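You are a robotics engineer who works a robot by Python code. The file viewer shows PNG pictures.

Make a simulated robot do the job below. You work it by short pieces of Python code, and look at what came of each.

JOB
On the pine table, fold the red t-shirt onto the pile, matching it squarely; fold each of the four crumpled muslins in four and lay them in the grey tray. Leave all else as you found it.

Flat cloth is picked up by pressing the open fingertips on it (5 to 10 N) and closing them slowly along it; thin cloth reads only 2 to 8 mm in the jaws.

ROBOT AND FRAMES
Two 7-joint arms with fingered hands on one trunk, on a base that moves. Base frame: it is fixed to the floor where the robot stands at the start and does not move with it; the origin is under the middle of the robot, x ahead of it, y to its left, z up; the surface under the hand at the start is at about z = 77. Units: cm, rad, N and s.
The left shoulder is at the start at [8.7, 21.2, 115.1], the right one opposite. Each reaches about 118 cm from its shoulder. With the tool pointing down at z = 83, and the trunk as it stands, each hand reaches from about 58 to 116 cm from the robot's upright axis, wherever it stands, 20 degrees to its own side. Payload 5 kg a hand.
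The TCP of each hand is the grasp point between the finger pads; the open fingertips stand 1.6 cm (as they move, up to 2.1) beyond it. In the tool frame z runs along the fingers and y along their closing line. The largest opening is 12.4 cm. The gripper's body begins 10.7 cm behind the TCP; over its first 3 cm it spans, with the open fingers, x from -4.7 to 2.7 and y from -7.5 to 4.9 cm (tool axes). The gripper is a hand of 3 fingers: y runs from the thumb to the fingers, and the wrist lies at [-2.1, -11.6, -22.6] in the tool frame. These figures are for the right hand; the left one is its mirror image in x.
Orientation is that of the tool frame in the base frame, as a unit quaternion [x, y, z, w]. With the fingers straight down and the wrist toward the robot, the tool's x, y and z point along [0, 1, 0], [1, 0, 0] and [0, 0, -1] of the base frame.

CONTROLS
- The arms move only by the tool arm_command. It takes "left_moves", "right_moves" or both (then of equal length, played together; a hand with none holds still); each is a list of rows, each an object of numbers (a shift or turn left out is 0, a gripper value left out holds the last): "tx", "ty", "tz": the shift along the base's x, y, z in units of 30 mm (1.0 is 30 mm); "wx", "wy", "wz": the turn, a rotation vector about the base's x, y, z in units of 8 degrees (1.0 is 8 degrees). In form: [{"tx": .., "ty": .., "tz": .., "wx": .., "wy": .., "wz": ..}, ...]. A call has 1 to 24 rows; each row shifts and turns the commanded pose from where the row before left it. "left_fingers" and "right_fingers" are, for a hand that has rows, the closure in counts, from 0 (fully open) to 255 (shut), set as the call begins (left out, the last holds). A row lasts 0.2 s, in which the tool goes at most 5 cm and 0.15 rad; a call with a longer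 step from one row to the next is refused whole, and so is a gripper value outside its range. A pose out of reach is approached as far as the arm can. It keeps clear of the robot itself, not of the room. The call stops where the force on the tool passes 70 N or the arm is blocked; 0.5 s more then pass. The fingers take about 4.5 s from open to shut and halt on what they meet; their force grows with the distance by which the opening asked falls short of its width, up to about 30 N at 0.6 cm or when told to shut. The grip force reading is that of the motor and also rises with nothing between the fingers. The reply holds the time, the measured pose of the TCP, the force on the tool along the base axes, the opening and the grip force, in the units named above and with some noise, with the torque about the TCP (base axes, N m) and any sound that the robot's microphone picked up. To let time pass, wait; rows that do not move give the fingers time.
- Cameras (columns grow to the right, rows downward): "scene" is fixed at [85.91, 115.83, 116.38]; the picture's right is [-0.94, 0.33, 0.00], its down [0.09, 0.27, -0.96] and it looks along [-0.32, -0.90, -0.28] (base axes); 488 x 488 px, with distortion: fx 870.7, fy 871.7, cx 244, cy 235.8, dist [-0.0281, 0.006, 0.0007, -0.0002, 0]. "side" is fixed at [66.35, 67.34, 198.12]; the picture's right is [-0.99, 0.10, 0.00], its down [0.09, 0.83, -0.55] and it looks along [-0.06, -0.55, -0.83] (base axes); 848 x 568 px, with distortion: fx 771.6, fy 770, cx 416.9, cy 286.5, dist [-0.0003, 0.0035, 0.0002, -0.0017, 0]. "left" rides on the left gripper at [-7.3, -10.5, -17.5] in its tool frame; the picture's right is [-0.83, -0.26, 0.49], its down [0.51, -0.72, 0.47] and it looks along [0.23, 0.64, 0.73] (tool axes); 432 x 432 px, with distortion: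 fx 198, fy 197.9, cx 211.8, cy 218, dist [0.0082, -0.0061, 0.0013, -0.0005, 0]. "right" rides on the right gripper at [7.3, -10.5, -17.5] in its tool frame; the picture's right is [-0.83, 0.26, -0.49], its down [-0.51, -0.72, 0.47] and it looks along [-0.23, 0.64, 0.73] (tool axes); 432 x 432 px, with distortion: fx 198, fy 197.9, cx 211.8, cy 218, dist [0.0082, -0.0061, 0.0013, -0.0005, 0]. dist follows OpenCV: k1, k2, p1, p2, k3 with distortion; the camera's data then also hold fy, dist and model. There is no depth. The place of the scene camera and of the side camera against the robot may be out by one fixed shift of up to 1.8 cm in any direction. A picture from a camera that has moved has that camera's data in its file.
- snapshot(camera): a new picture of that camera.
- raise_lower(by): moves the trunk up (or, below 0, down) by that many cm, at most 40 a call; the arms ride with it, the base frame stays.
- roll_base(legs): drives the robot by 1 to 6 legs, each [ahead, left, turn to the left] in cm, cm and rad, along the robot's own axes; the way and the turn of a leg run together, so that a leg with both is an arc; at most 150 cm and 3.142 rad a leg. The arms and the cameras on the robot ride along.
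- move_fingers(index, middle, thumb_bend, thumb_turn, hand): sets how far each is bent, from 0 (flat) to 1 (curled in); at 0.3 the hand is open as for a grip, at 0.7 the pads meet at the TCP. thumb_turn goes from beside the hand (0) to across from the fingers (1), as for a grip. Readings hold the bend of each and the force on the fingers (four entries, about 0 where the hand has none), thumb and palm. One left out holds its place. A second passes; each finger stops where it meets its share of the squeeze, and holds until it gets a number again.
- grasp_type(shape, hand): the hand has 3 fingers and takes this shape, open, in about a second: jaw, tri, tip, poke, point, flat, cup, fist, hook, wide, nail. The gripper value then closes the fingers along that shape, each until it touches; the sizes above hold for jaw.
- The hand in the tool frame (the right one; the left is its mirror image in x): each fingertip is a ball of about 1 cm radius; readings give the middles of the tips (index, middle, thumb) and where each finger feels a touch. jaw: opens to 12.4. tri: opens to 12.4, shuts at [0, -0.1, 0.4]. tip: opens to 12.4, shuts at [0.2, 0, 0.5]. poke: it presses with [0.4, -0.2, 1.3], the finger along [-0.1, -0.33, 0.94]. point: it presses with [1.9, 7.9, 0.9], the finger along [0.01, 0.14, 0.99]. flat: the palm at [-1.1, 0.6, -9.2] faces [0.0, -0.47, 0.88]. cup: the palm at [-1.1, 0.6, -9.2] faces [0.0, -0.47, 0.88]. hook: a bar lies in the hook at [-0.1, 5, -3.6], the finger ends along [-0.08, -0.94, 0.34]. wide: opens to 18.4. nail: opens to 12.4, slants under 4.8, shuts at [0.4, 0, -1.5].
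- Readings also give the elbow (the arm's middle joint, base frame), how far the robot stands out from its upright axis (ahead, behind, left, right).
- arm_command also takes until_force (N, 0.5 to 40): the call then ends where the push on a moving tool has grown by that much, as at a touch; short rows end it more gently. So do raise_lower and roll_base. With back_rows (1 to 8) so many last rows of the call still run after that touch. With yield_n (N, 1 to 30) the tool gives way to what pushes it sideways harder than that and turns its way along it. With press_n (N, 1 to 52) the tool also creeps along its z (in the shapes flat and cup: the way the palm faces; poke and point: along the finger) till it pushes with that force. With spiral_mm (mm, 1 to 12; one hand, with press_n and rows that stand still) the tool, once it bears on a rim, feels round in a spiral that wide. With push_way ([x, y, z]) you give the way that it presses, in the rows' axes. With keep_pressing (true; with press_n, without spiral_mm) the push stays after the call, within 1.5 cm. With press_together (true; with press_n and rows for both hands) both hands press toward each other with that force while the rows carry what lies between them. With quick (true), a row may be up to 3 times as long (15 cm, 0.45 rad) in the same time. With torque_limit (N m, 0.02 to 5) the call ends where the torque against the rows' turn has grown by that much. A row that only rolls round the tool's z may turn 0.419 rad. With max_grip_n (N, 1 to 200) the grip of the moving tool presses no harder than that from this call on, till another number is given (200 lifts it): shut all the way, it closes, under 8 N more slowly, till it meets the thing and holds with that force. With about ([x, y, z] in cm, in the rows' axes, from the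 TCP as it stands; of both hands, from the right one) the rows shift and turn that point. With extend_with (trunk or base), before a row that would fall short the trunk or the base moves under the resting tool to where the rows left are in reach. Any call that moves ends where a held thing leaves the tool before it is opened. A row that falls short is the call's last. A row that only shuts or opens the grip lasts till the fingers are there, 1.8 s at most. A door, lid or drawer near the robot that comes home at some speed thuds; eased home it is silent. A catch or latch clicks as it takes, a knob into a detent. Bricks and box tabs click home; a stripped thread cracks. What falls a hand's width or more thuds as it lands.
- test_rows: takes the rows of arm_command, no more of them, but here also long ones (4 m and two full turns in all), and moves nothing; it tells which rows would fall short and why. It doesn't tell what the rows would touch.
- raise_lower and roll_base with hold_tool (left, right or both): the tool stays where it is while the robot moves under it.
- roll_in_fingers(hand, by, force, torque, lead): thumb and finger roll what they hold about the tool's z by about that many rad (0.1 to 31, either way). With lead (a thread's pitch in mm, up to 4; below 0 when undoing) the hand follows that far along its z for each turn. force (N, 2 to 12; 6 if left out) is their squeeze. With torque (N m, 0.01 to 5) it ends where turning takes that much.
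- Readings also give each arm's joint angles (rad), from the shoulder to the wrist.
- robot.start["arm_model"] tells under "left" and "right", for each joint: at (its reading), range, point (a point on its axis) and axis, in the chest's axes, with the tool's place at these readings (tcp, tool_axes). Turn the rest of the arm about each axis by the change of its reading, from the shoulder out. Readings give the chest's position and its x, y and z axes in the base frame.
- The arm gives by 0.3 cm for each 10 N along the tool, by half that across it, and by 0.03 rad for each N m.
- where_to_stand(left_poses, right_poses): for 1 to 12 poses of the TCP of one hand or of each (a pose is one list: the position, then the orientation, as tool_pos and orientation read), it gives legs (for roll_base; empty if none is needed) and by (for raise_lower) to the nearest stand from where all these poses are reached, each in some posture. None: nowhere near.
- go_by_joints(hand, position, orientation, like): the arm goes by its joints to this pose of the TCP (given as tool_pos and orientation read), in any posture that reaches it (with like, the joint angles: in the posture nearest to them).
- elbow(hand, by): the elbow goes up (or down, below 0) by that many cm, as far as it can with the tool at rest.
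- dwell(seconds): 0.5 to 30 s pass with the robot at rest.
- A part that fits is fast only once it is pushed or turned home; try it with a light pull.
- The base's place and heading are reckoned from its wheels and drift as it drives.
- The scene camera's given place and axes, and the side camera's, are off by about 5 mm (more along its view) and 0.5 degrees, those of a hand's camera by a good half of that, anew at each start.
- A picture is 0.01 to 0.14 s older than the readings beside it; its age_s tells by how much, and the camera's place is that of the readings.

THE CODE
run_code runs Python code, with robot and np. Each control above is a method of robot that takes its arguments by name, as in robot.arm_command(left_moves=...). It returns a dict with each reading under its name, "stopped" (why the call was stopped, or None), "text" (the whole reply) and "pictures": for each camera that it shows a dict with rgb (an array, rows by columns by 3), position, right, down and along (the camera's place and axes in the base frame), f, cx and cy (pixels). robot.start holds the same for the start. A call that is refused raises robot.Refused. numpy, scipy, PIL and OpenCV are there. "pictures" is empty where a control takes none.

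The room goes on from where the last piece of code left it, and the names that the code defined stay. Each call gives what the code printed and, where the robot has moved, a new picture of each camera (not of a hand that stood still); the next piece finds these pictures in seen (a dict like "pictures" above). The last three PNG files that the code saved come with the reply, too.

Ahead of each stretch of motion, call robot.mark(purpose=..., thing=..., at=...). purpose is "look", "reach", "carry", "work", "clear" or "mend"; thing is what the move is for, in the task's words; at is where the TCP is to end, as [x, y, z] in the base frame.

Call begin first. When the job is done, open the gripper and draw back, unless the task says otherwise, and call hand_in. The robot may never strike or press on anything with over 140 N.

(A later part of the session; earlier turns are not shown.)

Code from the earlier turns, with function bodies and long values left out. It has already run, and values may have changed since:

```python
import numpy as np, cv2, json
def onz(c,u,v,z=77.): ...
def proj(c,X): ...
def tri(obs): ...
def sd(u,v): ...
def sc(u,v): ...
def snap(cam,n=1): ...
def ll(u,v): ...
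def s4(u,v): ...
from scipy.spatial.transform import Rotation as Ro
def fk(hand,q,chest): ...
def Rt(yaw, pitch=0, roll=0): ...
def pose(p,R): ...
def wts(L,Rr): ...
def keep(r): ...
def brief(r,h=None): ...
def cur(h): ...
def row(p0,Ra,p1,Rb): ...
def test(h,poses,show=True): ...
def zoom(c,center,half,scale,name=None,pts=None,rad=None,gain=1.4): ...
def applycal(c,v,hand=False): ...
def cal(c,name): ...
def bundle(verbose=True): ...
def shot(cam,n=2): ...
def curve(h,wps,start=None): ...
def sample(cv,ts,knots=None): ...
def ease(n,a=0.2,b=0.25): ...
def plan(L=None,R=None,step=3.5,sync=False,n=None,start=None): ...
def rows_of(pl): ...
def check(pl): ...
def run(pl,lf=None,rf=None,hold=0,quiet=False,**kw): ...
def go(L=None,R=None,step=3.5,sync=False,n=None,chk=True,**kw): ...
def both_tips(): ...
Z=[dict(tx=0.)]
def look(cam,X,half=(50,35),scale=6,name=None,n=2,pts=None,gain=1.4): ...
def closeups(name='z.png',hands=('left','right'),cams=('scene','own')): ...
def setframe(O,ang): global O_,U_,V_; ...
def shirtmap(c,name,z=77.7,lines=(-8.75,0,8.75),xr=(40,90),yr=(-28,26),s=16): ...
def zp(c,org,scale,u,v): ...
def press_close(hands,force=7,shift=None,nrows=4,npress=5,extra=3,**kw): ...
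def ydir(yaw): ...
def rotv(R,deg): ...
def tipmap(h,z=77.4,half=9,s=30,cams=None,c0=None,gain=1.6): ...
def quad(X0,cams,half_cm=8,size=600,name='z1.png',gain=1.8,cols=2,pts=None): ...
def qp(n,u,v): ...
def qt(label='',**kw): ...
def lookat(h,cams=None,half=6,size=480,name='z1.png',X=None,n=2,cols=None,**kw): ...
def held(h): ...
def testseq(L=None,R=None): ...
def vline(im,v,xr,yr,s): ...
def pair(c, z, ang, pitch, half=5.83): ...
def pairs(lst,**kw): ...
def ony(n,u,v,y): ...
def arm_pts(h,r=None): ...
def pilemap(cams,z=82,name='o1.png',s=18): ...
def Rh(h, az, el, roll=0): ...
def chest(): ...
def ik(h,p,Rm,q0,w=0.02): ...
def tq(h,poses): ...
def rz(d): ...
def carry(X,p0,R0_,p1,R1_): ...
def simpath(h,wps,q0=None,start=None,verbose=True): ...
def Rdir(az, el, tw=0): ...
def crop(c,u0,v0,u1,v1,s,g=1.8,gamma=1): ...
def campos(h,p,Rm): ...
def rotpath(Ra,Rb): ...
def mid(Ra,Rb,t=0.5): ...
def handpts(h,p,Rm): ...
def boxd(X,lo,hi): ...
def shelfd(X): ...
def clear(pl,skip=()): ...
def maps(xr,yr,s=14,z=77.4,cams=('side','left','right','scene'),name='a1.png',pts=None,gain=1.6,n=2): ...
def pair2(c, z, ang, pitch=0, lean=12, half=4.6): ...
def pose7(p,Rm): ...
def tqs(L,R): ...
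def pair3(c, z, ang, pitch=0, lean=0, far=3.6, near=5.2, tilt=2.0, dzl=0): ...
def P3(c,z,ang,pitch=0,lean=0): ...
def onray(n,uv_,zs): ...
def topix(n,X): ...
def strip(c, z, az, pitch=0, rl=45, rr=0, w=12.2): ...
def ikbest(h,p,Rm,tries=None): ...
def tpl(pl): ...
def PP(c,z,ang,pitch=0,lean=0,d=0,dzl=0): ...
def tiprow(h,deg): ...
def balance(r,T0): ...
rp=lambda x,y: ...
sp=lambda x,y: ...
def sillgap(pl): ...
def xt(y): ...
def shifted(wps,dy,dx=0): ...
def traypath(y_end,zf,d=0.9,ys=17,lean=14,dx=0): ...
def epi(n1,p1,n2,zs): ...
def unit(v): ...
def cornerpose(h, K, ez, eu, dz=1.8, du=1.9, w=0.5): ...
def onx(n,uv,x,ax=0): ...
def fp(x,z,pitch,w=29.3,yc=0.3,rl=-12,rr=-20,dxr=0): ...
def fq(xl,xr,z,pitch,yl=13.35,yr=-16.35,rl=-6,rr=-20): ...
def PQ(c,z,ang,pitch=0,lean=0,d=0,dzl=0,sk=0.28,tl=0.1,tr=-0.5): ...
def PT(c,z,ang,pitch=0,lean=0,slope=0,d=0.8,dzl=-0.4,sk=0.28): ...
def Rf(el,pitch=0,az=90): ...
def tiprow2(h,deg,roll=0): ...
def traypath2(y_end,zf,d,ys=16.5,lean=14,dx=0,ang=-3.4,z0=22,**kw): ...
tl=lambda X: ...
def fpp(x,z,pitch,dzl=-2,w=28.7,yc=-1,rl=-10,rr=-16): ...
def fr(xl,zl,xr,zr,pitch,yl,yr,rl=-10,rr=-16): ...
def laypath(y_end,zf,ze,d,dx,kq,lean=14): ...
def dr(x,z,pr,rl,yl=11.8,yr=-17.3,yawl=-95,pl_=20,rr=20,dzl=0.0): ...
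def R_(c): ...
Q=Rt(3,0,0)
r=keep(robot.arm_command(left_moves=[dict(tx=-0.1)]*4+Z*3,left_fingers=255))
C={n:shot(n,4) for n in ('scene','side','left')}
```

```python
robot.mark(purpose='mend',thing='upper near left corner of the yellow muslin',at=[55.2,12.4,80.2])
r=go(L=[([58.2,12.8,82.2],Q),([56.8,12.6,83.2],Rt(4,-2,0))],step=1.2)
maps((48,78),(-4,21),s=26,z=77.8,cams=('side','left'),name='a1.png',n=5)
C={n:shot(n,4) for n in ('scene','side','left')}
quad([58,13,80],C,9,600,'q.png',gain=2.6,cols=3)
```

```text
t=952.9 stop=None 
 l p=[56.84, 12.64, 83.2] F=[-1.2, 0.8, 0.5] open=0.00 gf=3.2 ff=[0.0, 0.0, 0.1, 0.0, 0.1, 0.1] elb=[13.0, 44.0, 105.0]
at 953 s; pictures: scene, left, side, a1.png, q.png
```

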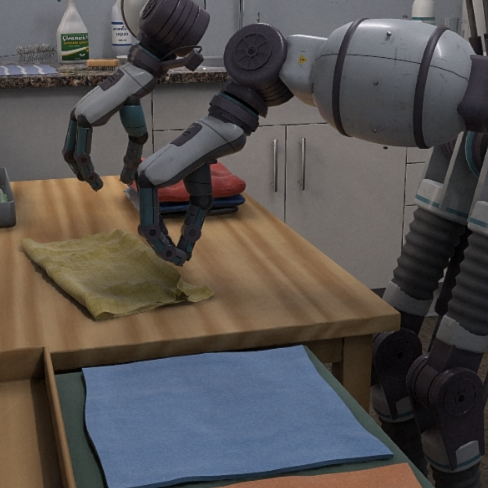

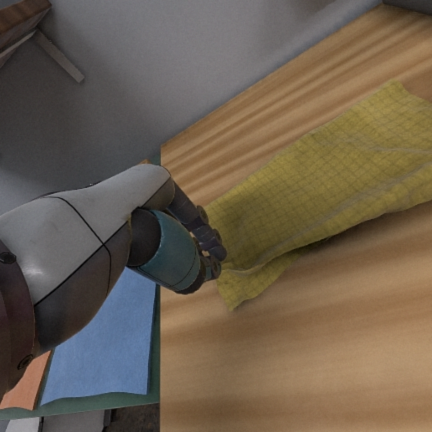

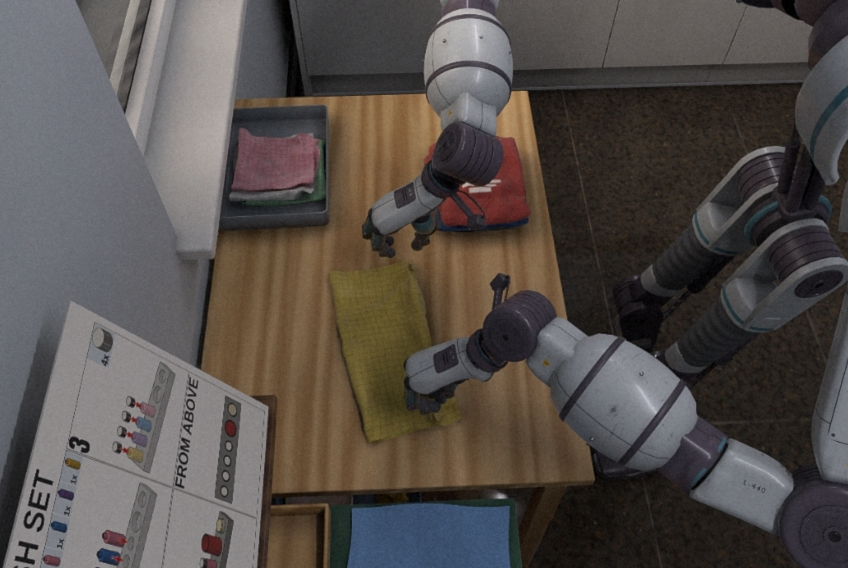

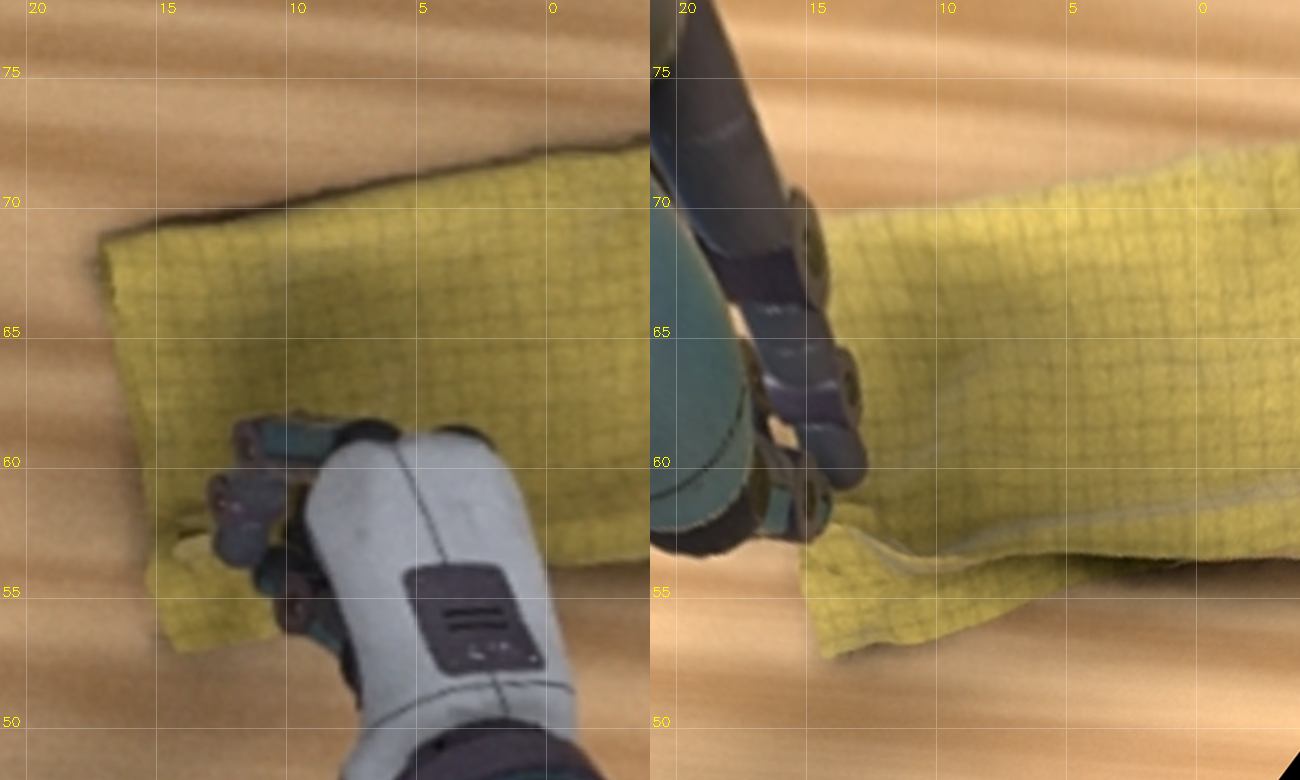

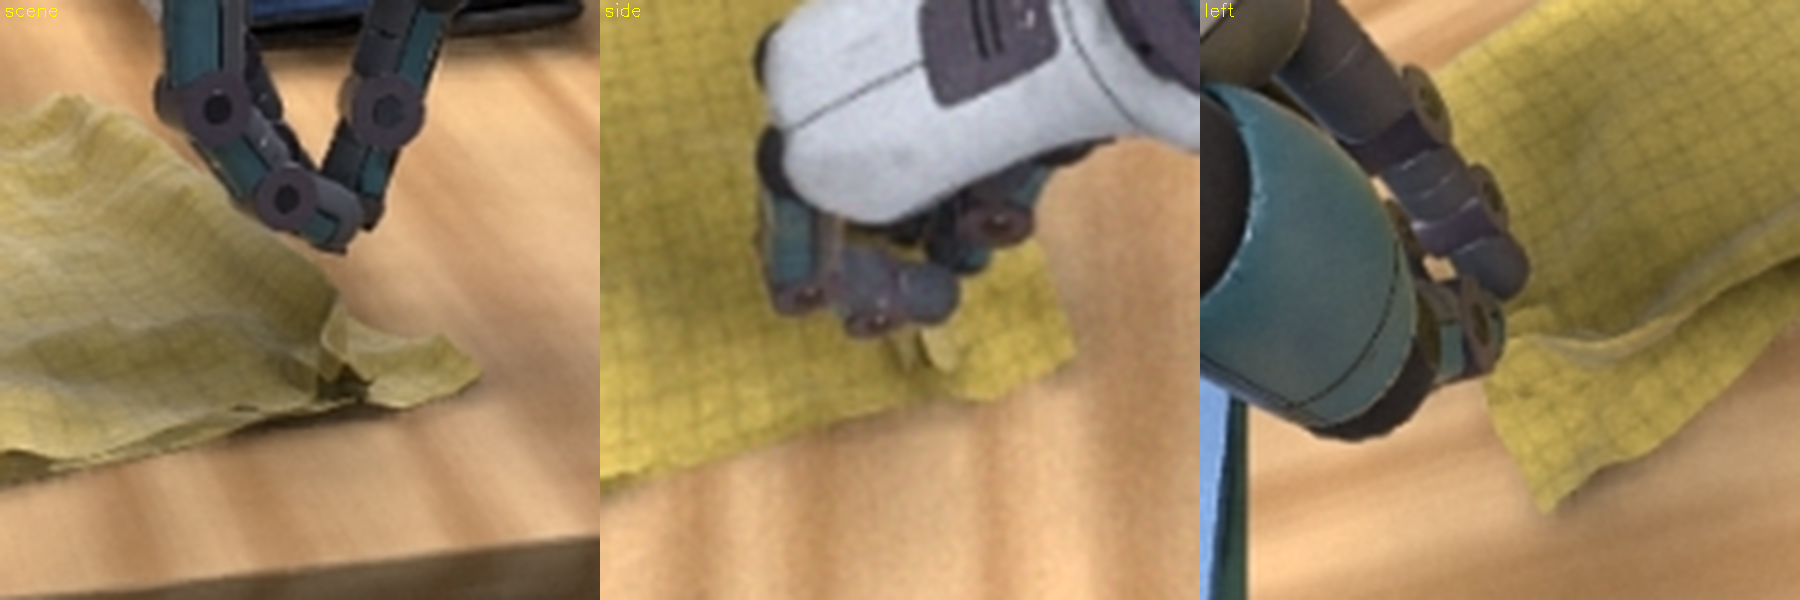

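```python
C={n:shot(n,10) for n in ('scene','side','left')}
quad([57,13,78.5],C,4.5,600,'q.png',gain=2.6,cols=3,pts=np.array([[59,13.2,77.8],[57,13.2,77.8],[55,13.2,77.8],[59,15,77.8]]))
```

```text
at 953 s; pictures: q.png
```

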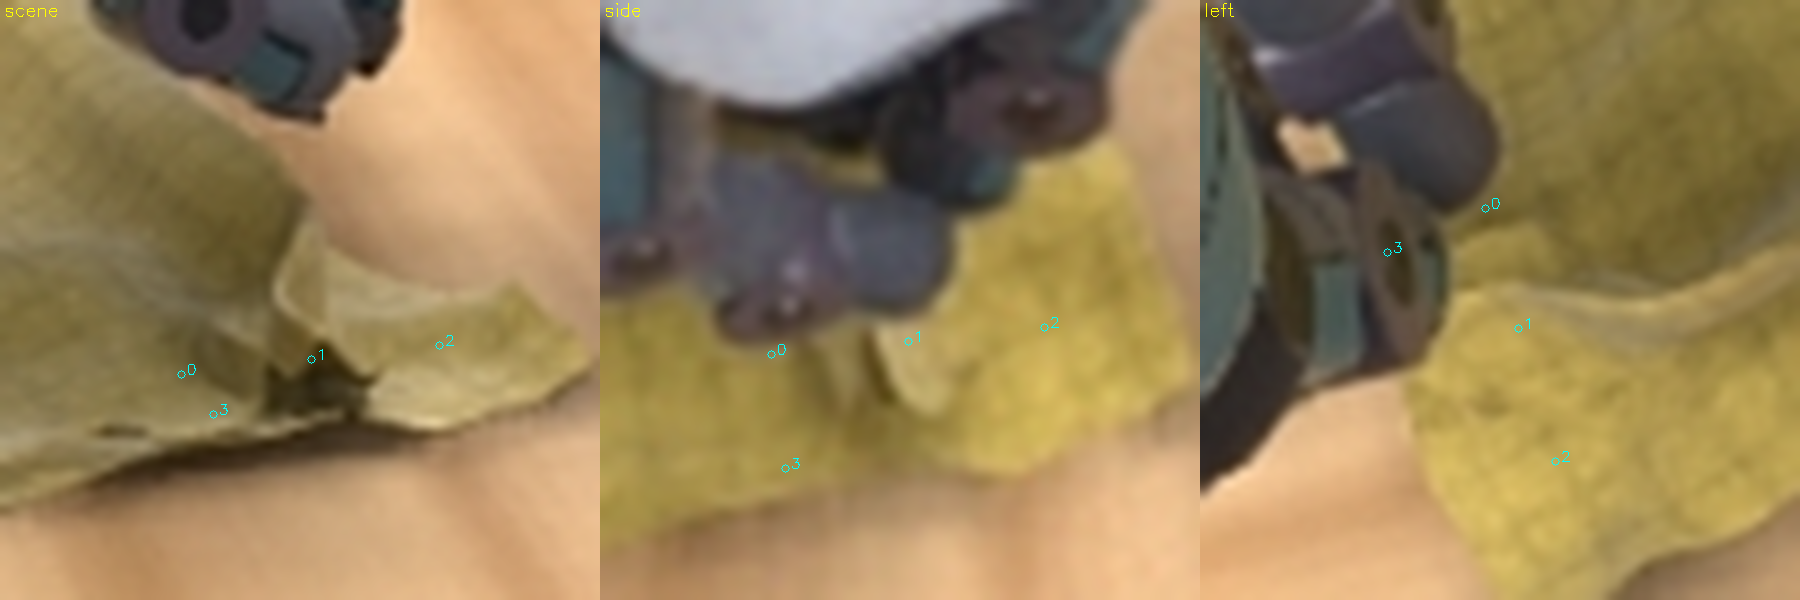

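```python
Q=Rt(8,-1.0,0)
robot.mark(purpose='mend',thing='upper near left corner of the yellow muslin (smooth it out)',at=[60,13.2,78.5])
r=go(L=[([61.2,13.3,81.2],Q)],n=4,lf=213,quiet=True); T0=(np.array(r['left_torque']),np.array(r['right_torque']))
r=go(L=[([61.3,13.35,78.85],Q)],step=1.5)
r=keep(robot.arm_command(left_moves=Z*4,press_n=6)); brief(r,'left'); balance(r,T0); print(r['left_fingertips'])
C={n:shot(n,4) for n in ('scene','side','left')}
quad([59,13,78.5],C,5.5,600,'q.png',gain=2.6,cols=3)
```

```text
t=955.0 stop=None 
 l p=[61.19, 13.41, 78.81] F=[-1.2, 0.5, 0.6] open=1.95 gf=0.0 ff=[0.0, 0.0, 0.1, 0.0, 0.0, 0.1] elb=[15.0, 41.0, 103.0]
t=956.0 stop=None 
 l p=[61.23, 13.41, 78.48] F=[-1.0, 1.1, 5.1] open=1.95 gf=0.0 ff=[0.0, 0.0, 0.0, 0.0, 0.0, 0.0] elb=[15.0, 41.0, 103.0]
left contact at tool x,y = -1.0 0.3 F [ 1.2 -0.9 -5.1] tilt -0.73 roll -0.03
[[-1.04, 1.99, 0.46], [1.54, 2.09, 0.39], [0.04, -2.06, 0.35]]
at 956 s; pictures: scene, left, side, q.png
```

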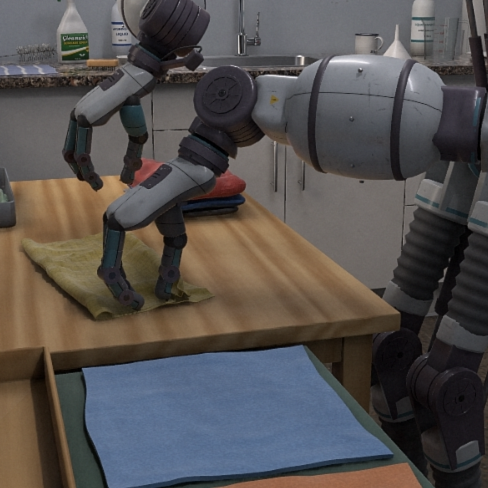

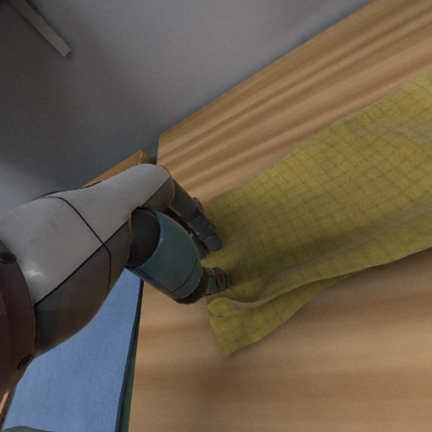

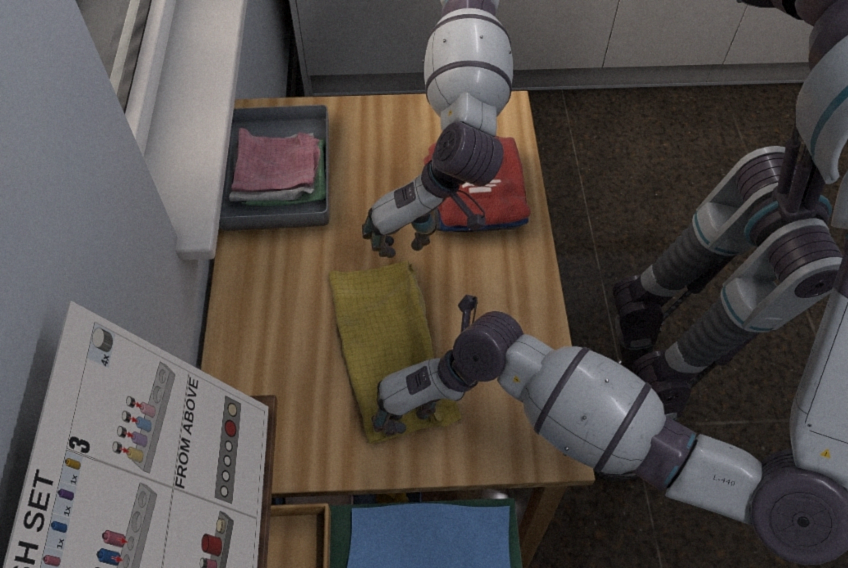

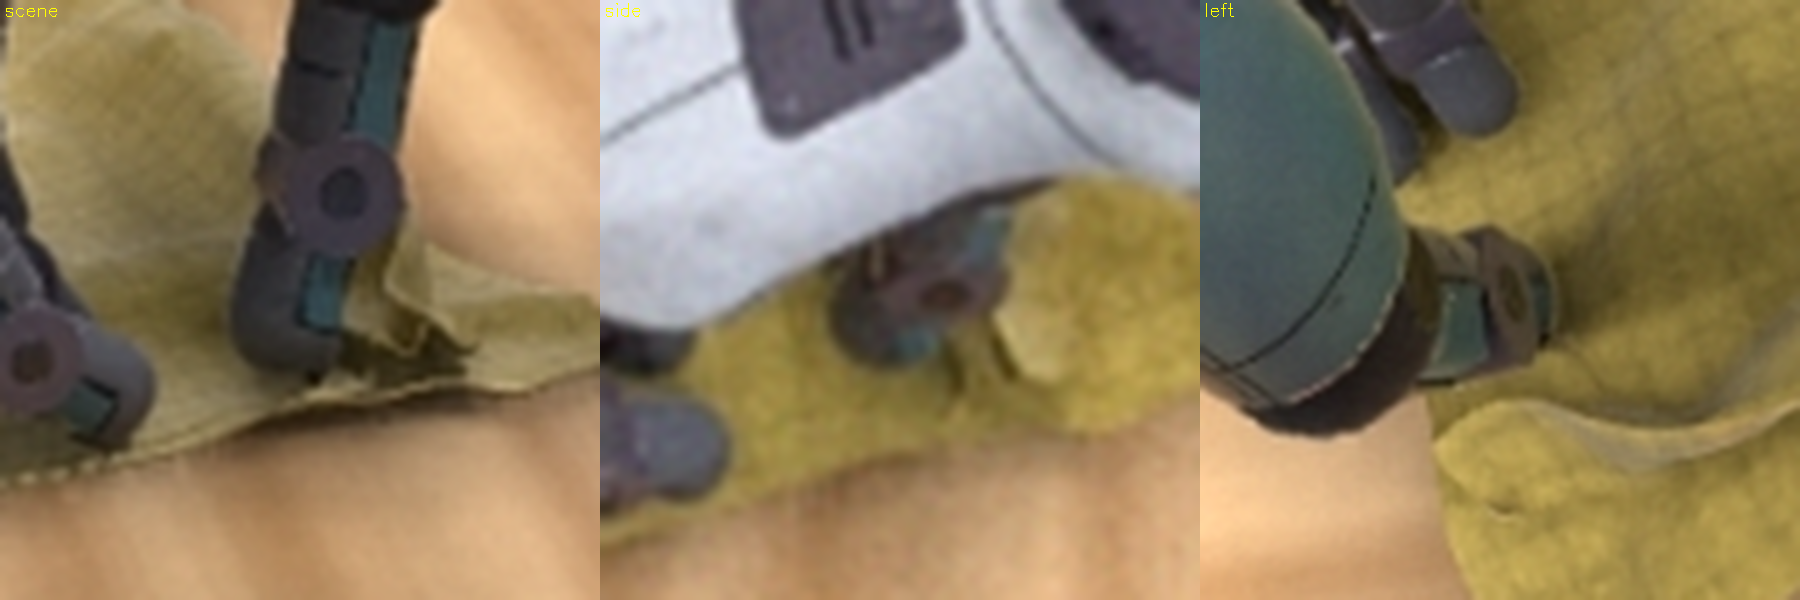

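```python
r=keep(robot.arm_command(left_moves=[tiprow('left',1.1)],press_n=6)); balance(r,T0)
r=keep(robot.arm_command(left_moves=[dict(tx=-0.045,ty=-0.006)]*11,press_n=6,left_fingers=100)); brief(r,'left'); balance(r,T0); print(r['left_fingertips'])
C={n:shot(n,4) for n in ('scene','side','left')}
quad([58,13,78.5],C,6.5,600,'q.png',gain=2.6,cols=3)
```

```text
left contact at tool x,y = -0.4 1.3 F [ 1.4 -0.7 -4.5] tilt -1.96 roll -0.19
t=959.5 stop=None 
 l p=[59.91, 13.19, 78.56] F=[-0.5, 1.7, 5.4] open=7.62 gf=0.1 ff=[0.1, 0.1, 0.0, 0.0, 0.0, 0.1] elb=[14.0, 42.0, 103.0]
left contact at tool x,y = 0.8 2.4 F [ 1.7 -0.4 -5.4] tilt -1.71 roll -0.13
[[-0.78, 4.74, 0.51], [1.59, 4.6, 0.51], [-0.01, -4.91, 0.37]]
at 960 s; pictures: scene, left, side, q.png
```

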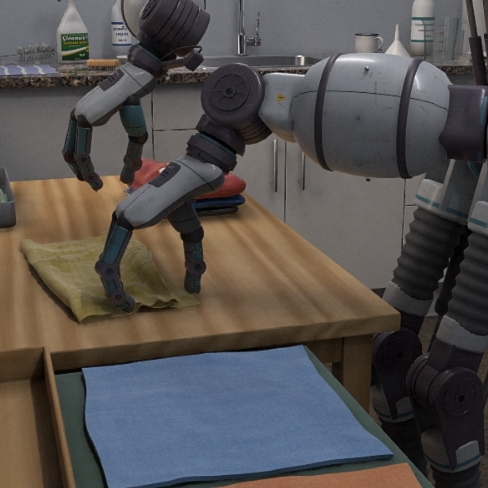

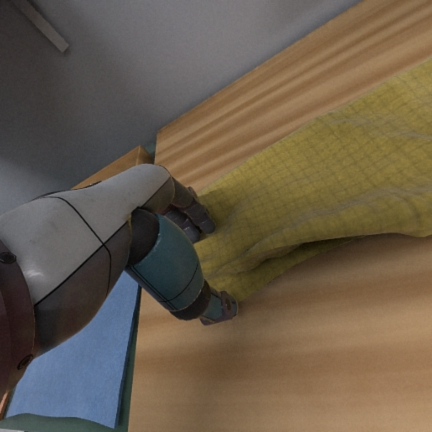

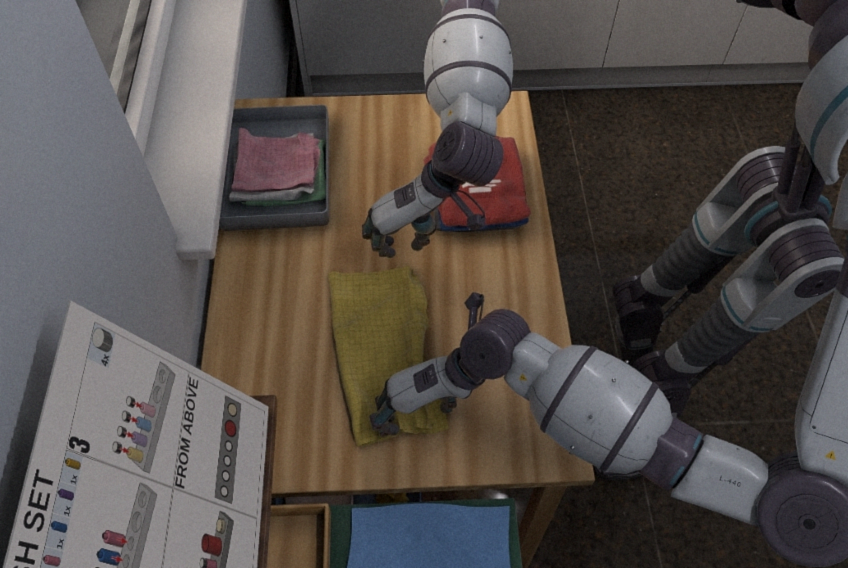

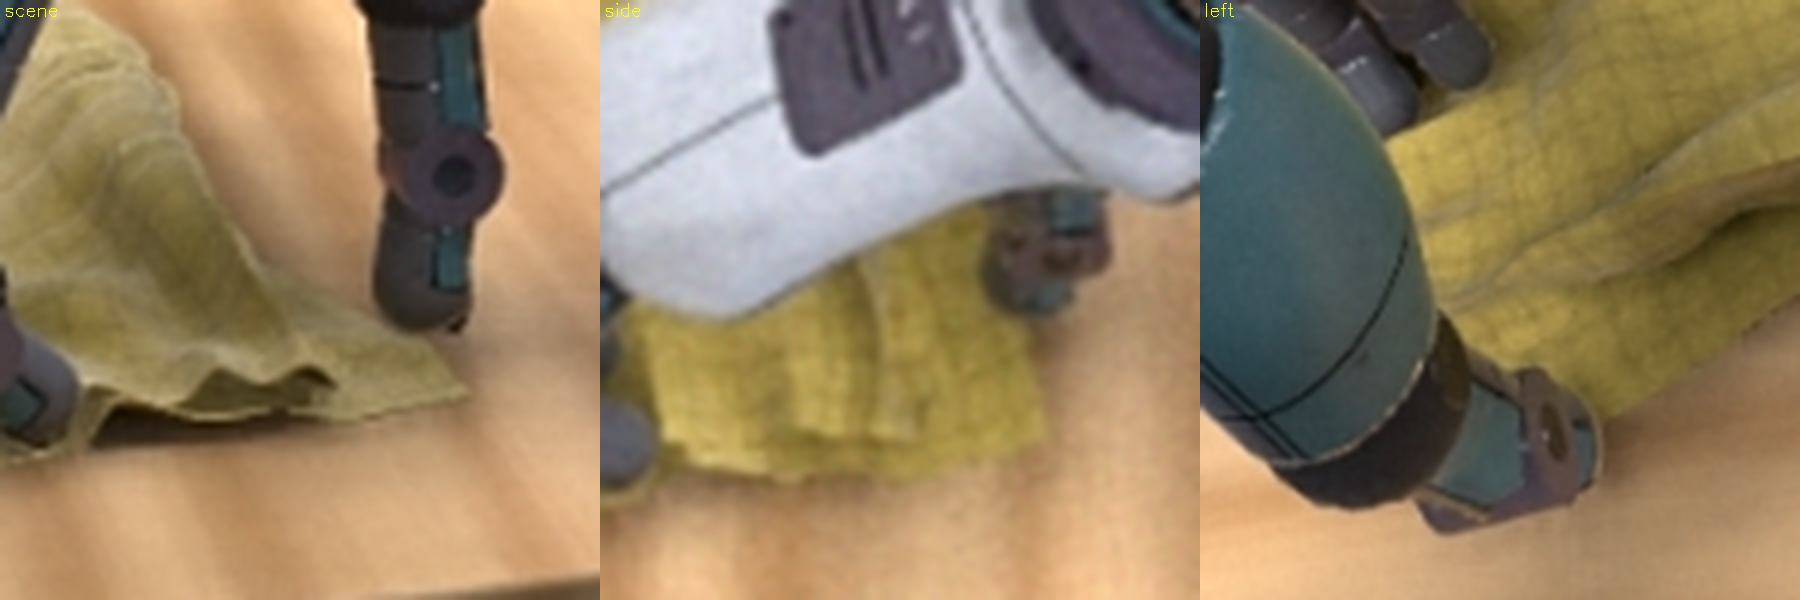

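```python
robot.mark(purpose='clear',thing='yellow muslin',at=[59,12.5,86])
r=go(L=[([59.7,13.1,82],Rt(6,0,0)),([58.5,12,86.5],Rt(-5,0,0))],step=2.5,lf=132)
maps((48,80),(-23,21),s=19,z=78,name='a1.png',n=5)
C={n:shot(n,6) for n in ('scene','side','left')}
quad([58,10,78.5],C,7.5,600,'q.png',gain=2.6,cols=3)
```

```text
t=960.9 stop=None 
 l p=[58.38, 11.96, 86.26] F=[-1.4, 0.9, 1.0] open=5.94 gf=0.1 ff=[0.0, 0.0, 0.0, 0.0, 0.1, 0.0] elb=[15.0, 45.0, 107.0]
at 961 s; pictures: scene, left, side, a1.png, q.png
```

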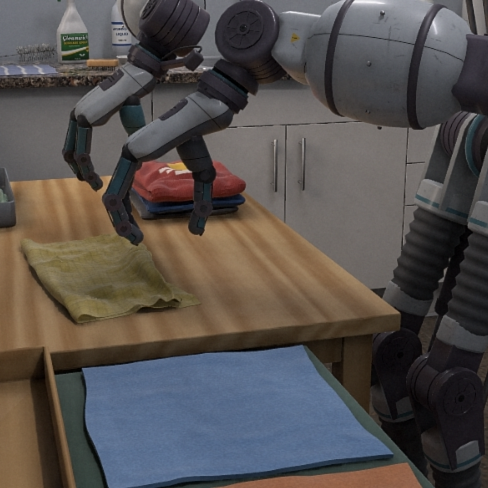

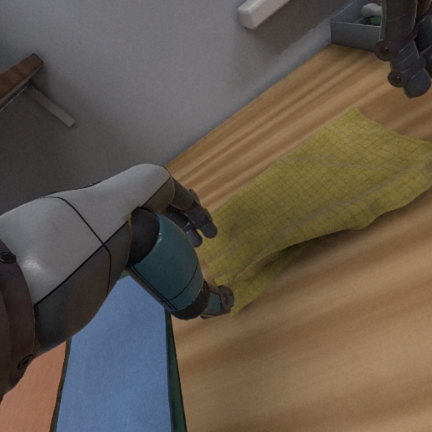

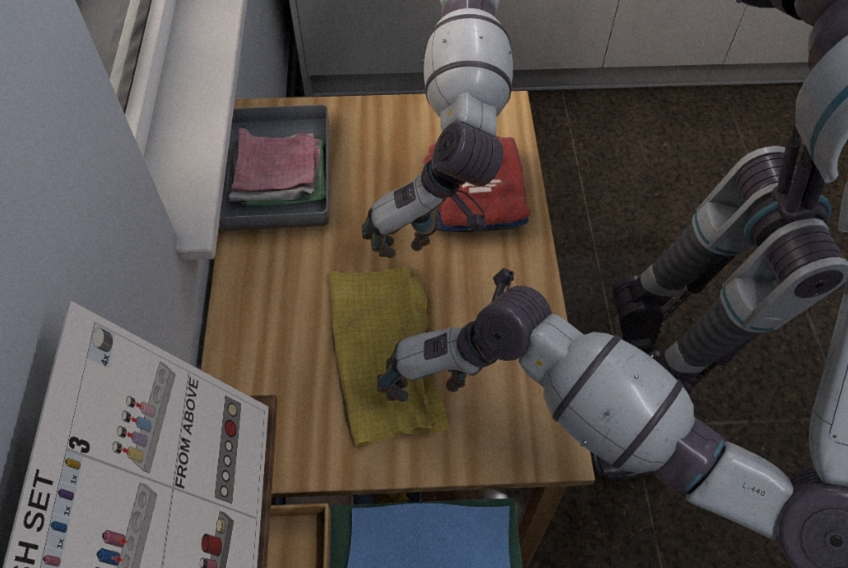

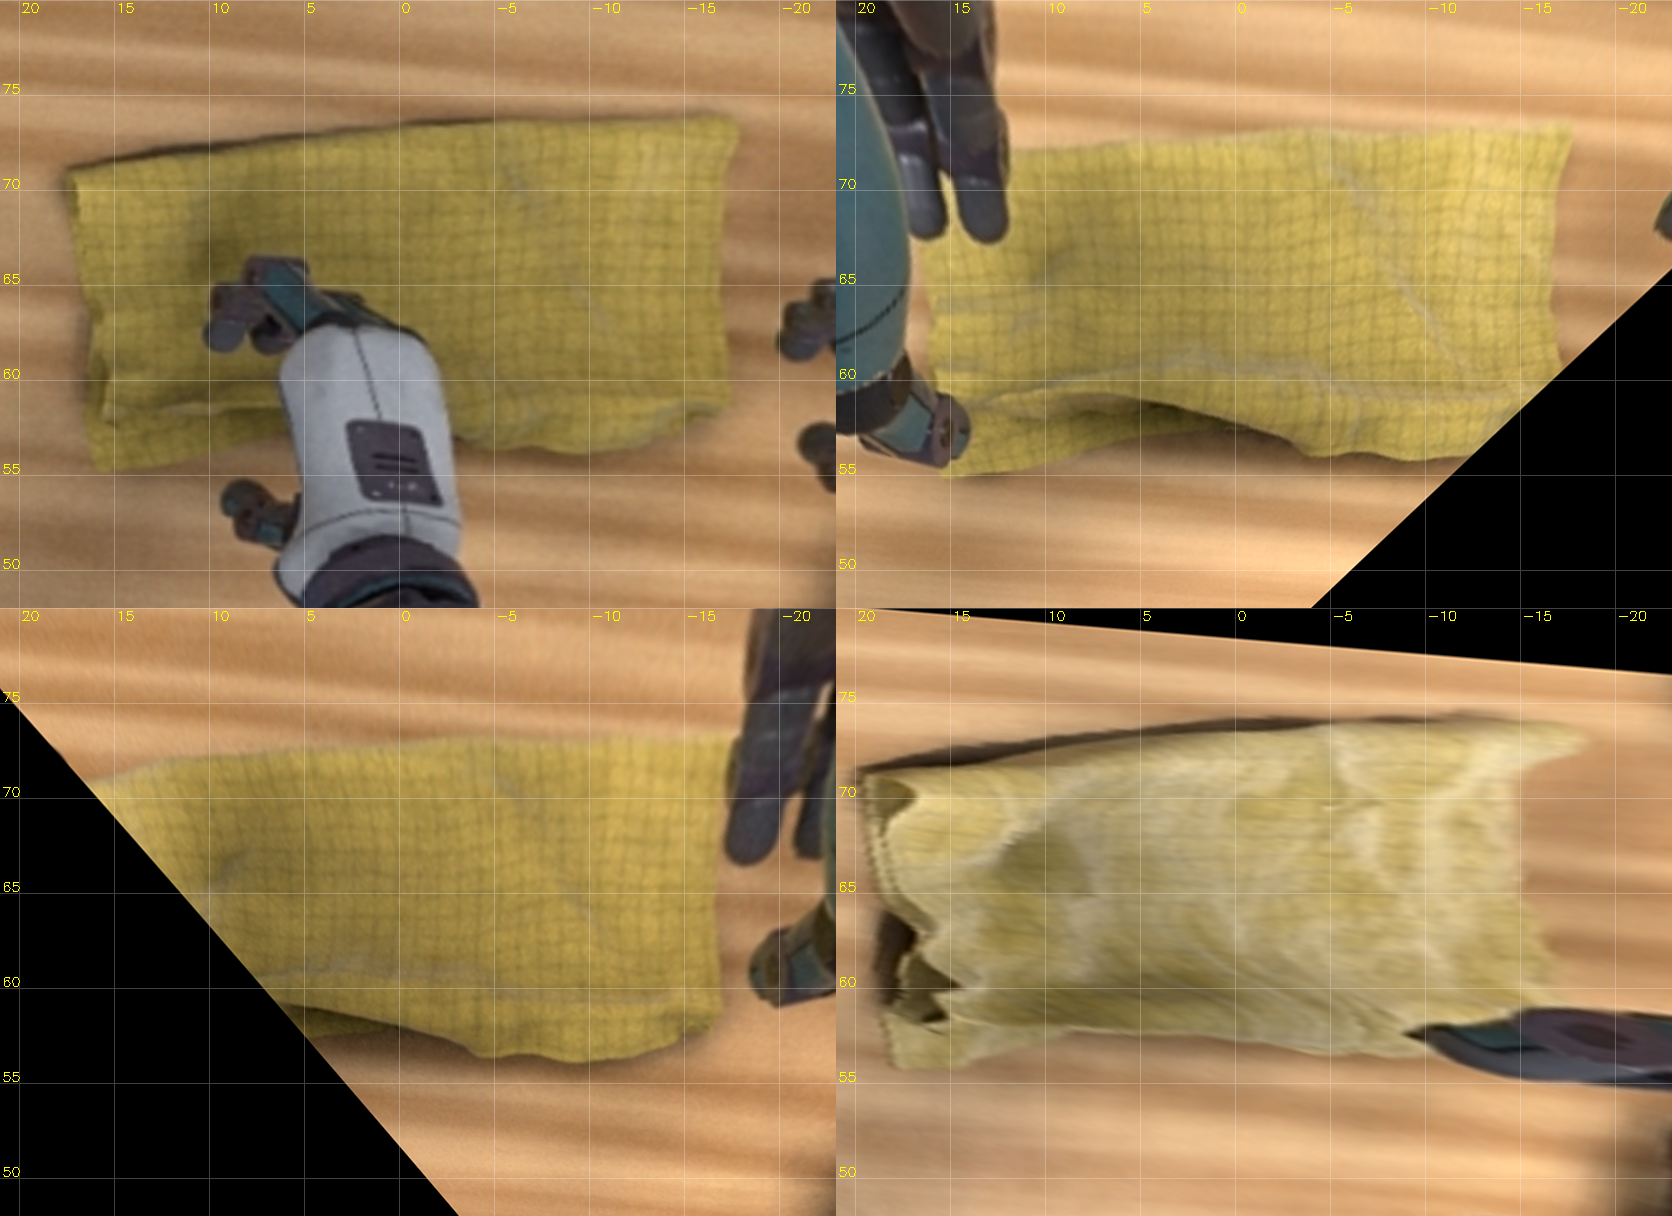

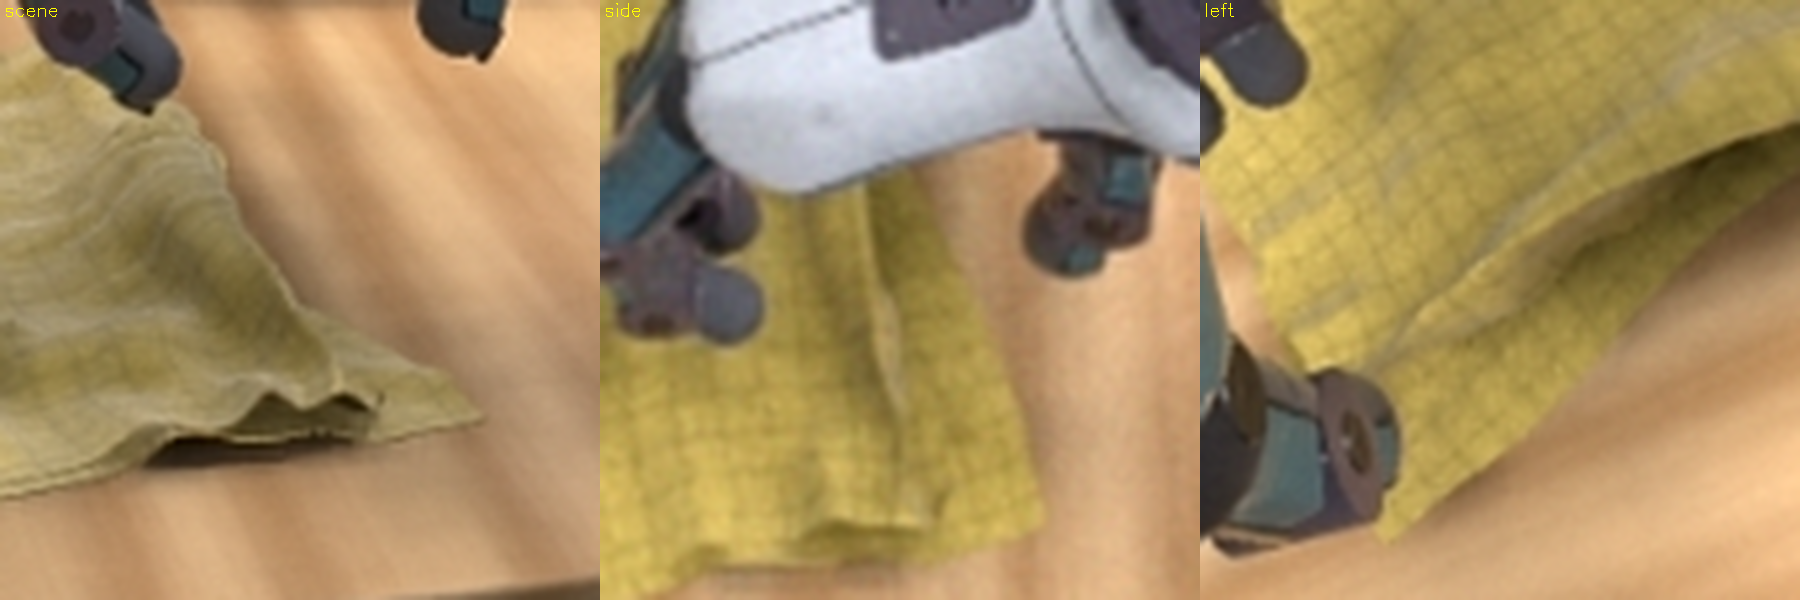

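```python
cen=(64.55,-0.42); ang=3.0; d0=-0.9
kp=dict(d=d0,tl=-0.1,tr=-0.3)
a,b=PQ(cen,82.8,ang,dzl=-0.3,**kp)
Lw=[([58.3,8,86.5],Rt(-55,0,0)),a]; Rw=[([66.5,-10,87.5],Rt(55,0,0)),b]
pl=plan(L=Lw,R=Rw,sync=True,step=3); print(tpl(pl),len(pl['left'][0])); clear(pl)
best=99
for i in range(len(pl['left'][0])):
    for X,r1,n1 in handpts('left',pl['left'][0][i],pl['left'][1][i]):
        for Y,r2,n2 in handpts('right',pl['right'][0][i],pl['right'][1][i]):
            dd=np.linalg.norm(X-Y)-r1-r2
            if dd<best: best=dd; who=(i,n1,n2)
print(best,who)
robot.mark(purpose='reach',thing='middle line of the yellow muslin',at=[59.6,-0.9,79])
if tpl(pl)=='OK':
    r=run(pl,lf=132,rf=132)
    T0=(np.array(r['left_torque']),np.array(r['right_torque']))
    maps((50,78),(-21,21),s=19,z=78,name='a1.png',n=4,pts=np.array([[*a[0][:2],78],[*b[0][:2],78]]))
```

```text
OK 15
left {}
right {}
-0.2999318867694516 (14, 'body', 'body')
t=964.2 stop=None 
 l p=[59.62, -0.98, 82.52] F=[-1.4, 0.7, 1.1] open=5.94 gf=0.1 ff=[0.1, 0.1, 0.0, 0.0, 0.1, 0.0] elb=[27.0, 39.0, 108.0] 
 r p=[69.18, 0.07, 82.79] F=[-0.9, 0.1, 0.7] open=5.74 gf=0.0 ff=[0.0, 0.0, 0.1, 0.0, 0.0, 0.0] elb=[46.0, -44.0, 120.0]
at 964 s; pictures: scene, right, left, side, a1.png
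```

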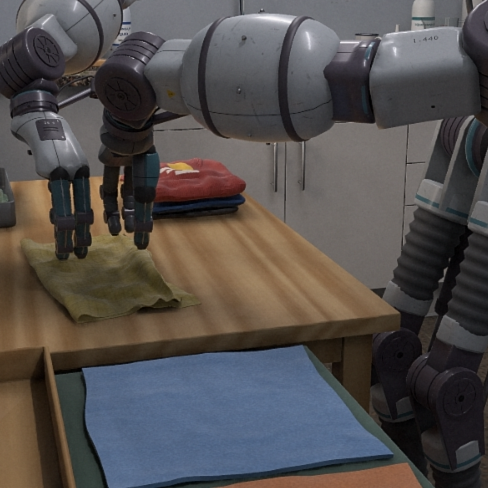

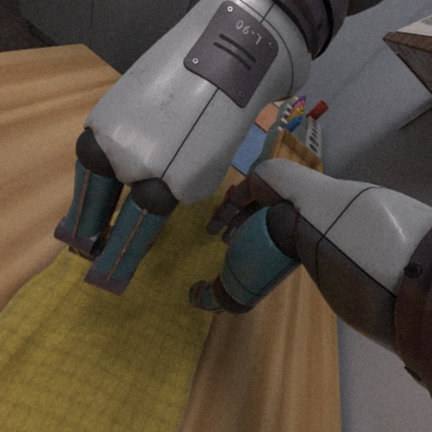

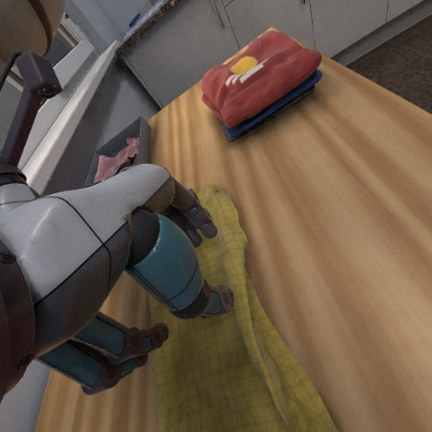

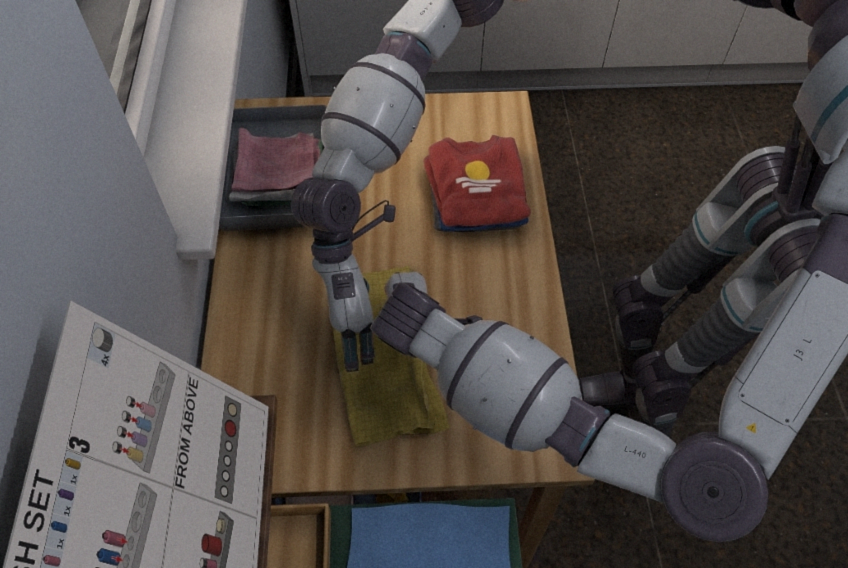

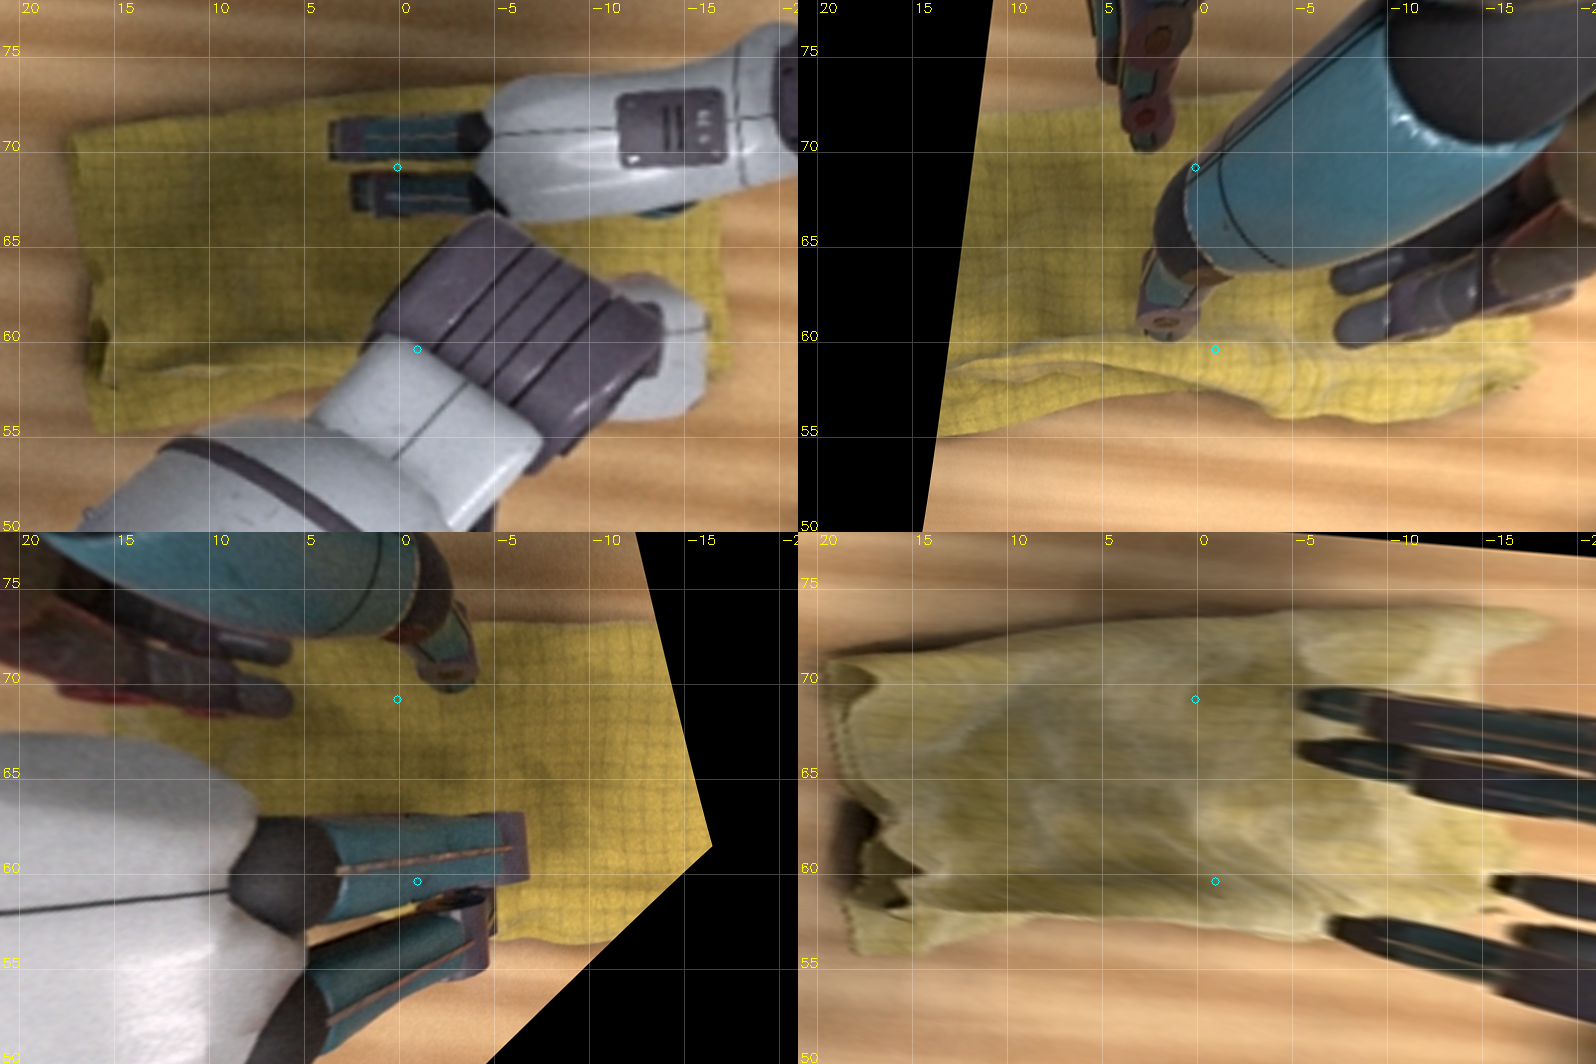

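```python
cen=(64.9,-0.42); kp=dict(d=-0.9,tl=-0.1,tr=-0.3)
a,b=PQ(cen,79.3,ang,dzl=-0.35,**kp)
a=(a[0],a[1]@Ro.from_euler('y',0.7,degrees=True).as_matrix())
r=go(L=[a],R=[b],step=1.6,quiet=True)
r=keep(robot.arm_command(left_moves=Z*5,right_moves=Z*5,press_n=9.5)); brief(r); balance(r,T0)
print(r['left_fingertips'],r['right_fingertips'])
```

```text
t=967.0 stop=None 
 l p=[59.99, -0.97, 78.43] F=[0.1, 1.8, 11.2] open=5.94 gf=0.1 ff=[0.0, 0.0, 0.0, 0.0, 0.0, 0.0] elb=[27.0, 38.0, 107.0] 
 r p=[69.54, 0.2, 78.81] F=[0.2, -1.3, 12.9] open=5.84 gf=0.1 ff=[0.1, 0.1, 0.1, 0.0, 0.0, 0.1] elb=[46.0, -43.0, 118.0]
left contact at tool x,y = -0.8 3.0 F [  0.3  -1.7 -11.2] tilt 0.25 roll 0.68
right contact at tool x,y = 0.0 -0.9 F [ -0.2  -1.3 -12.9] tilt 0.22 roll -0.23
[[-0.81, 3.86, 0.48], [1.45, 3.91, 0.44], [-0.02, -4.11, 0.41]] [[0.9, 3.95, 0.52], [-1.65, 3.92, 0.45], [-0.01, -4.24, 0.28]]
at 967 s; pictures: scene, right, left, side
```

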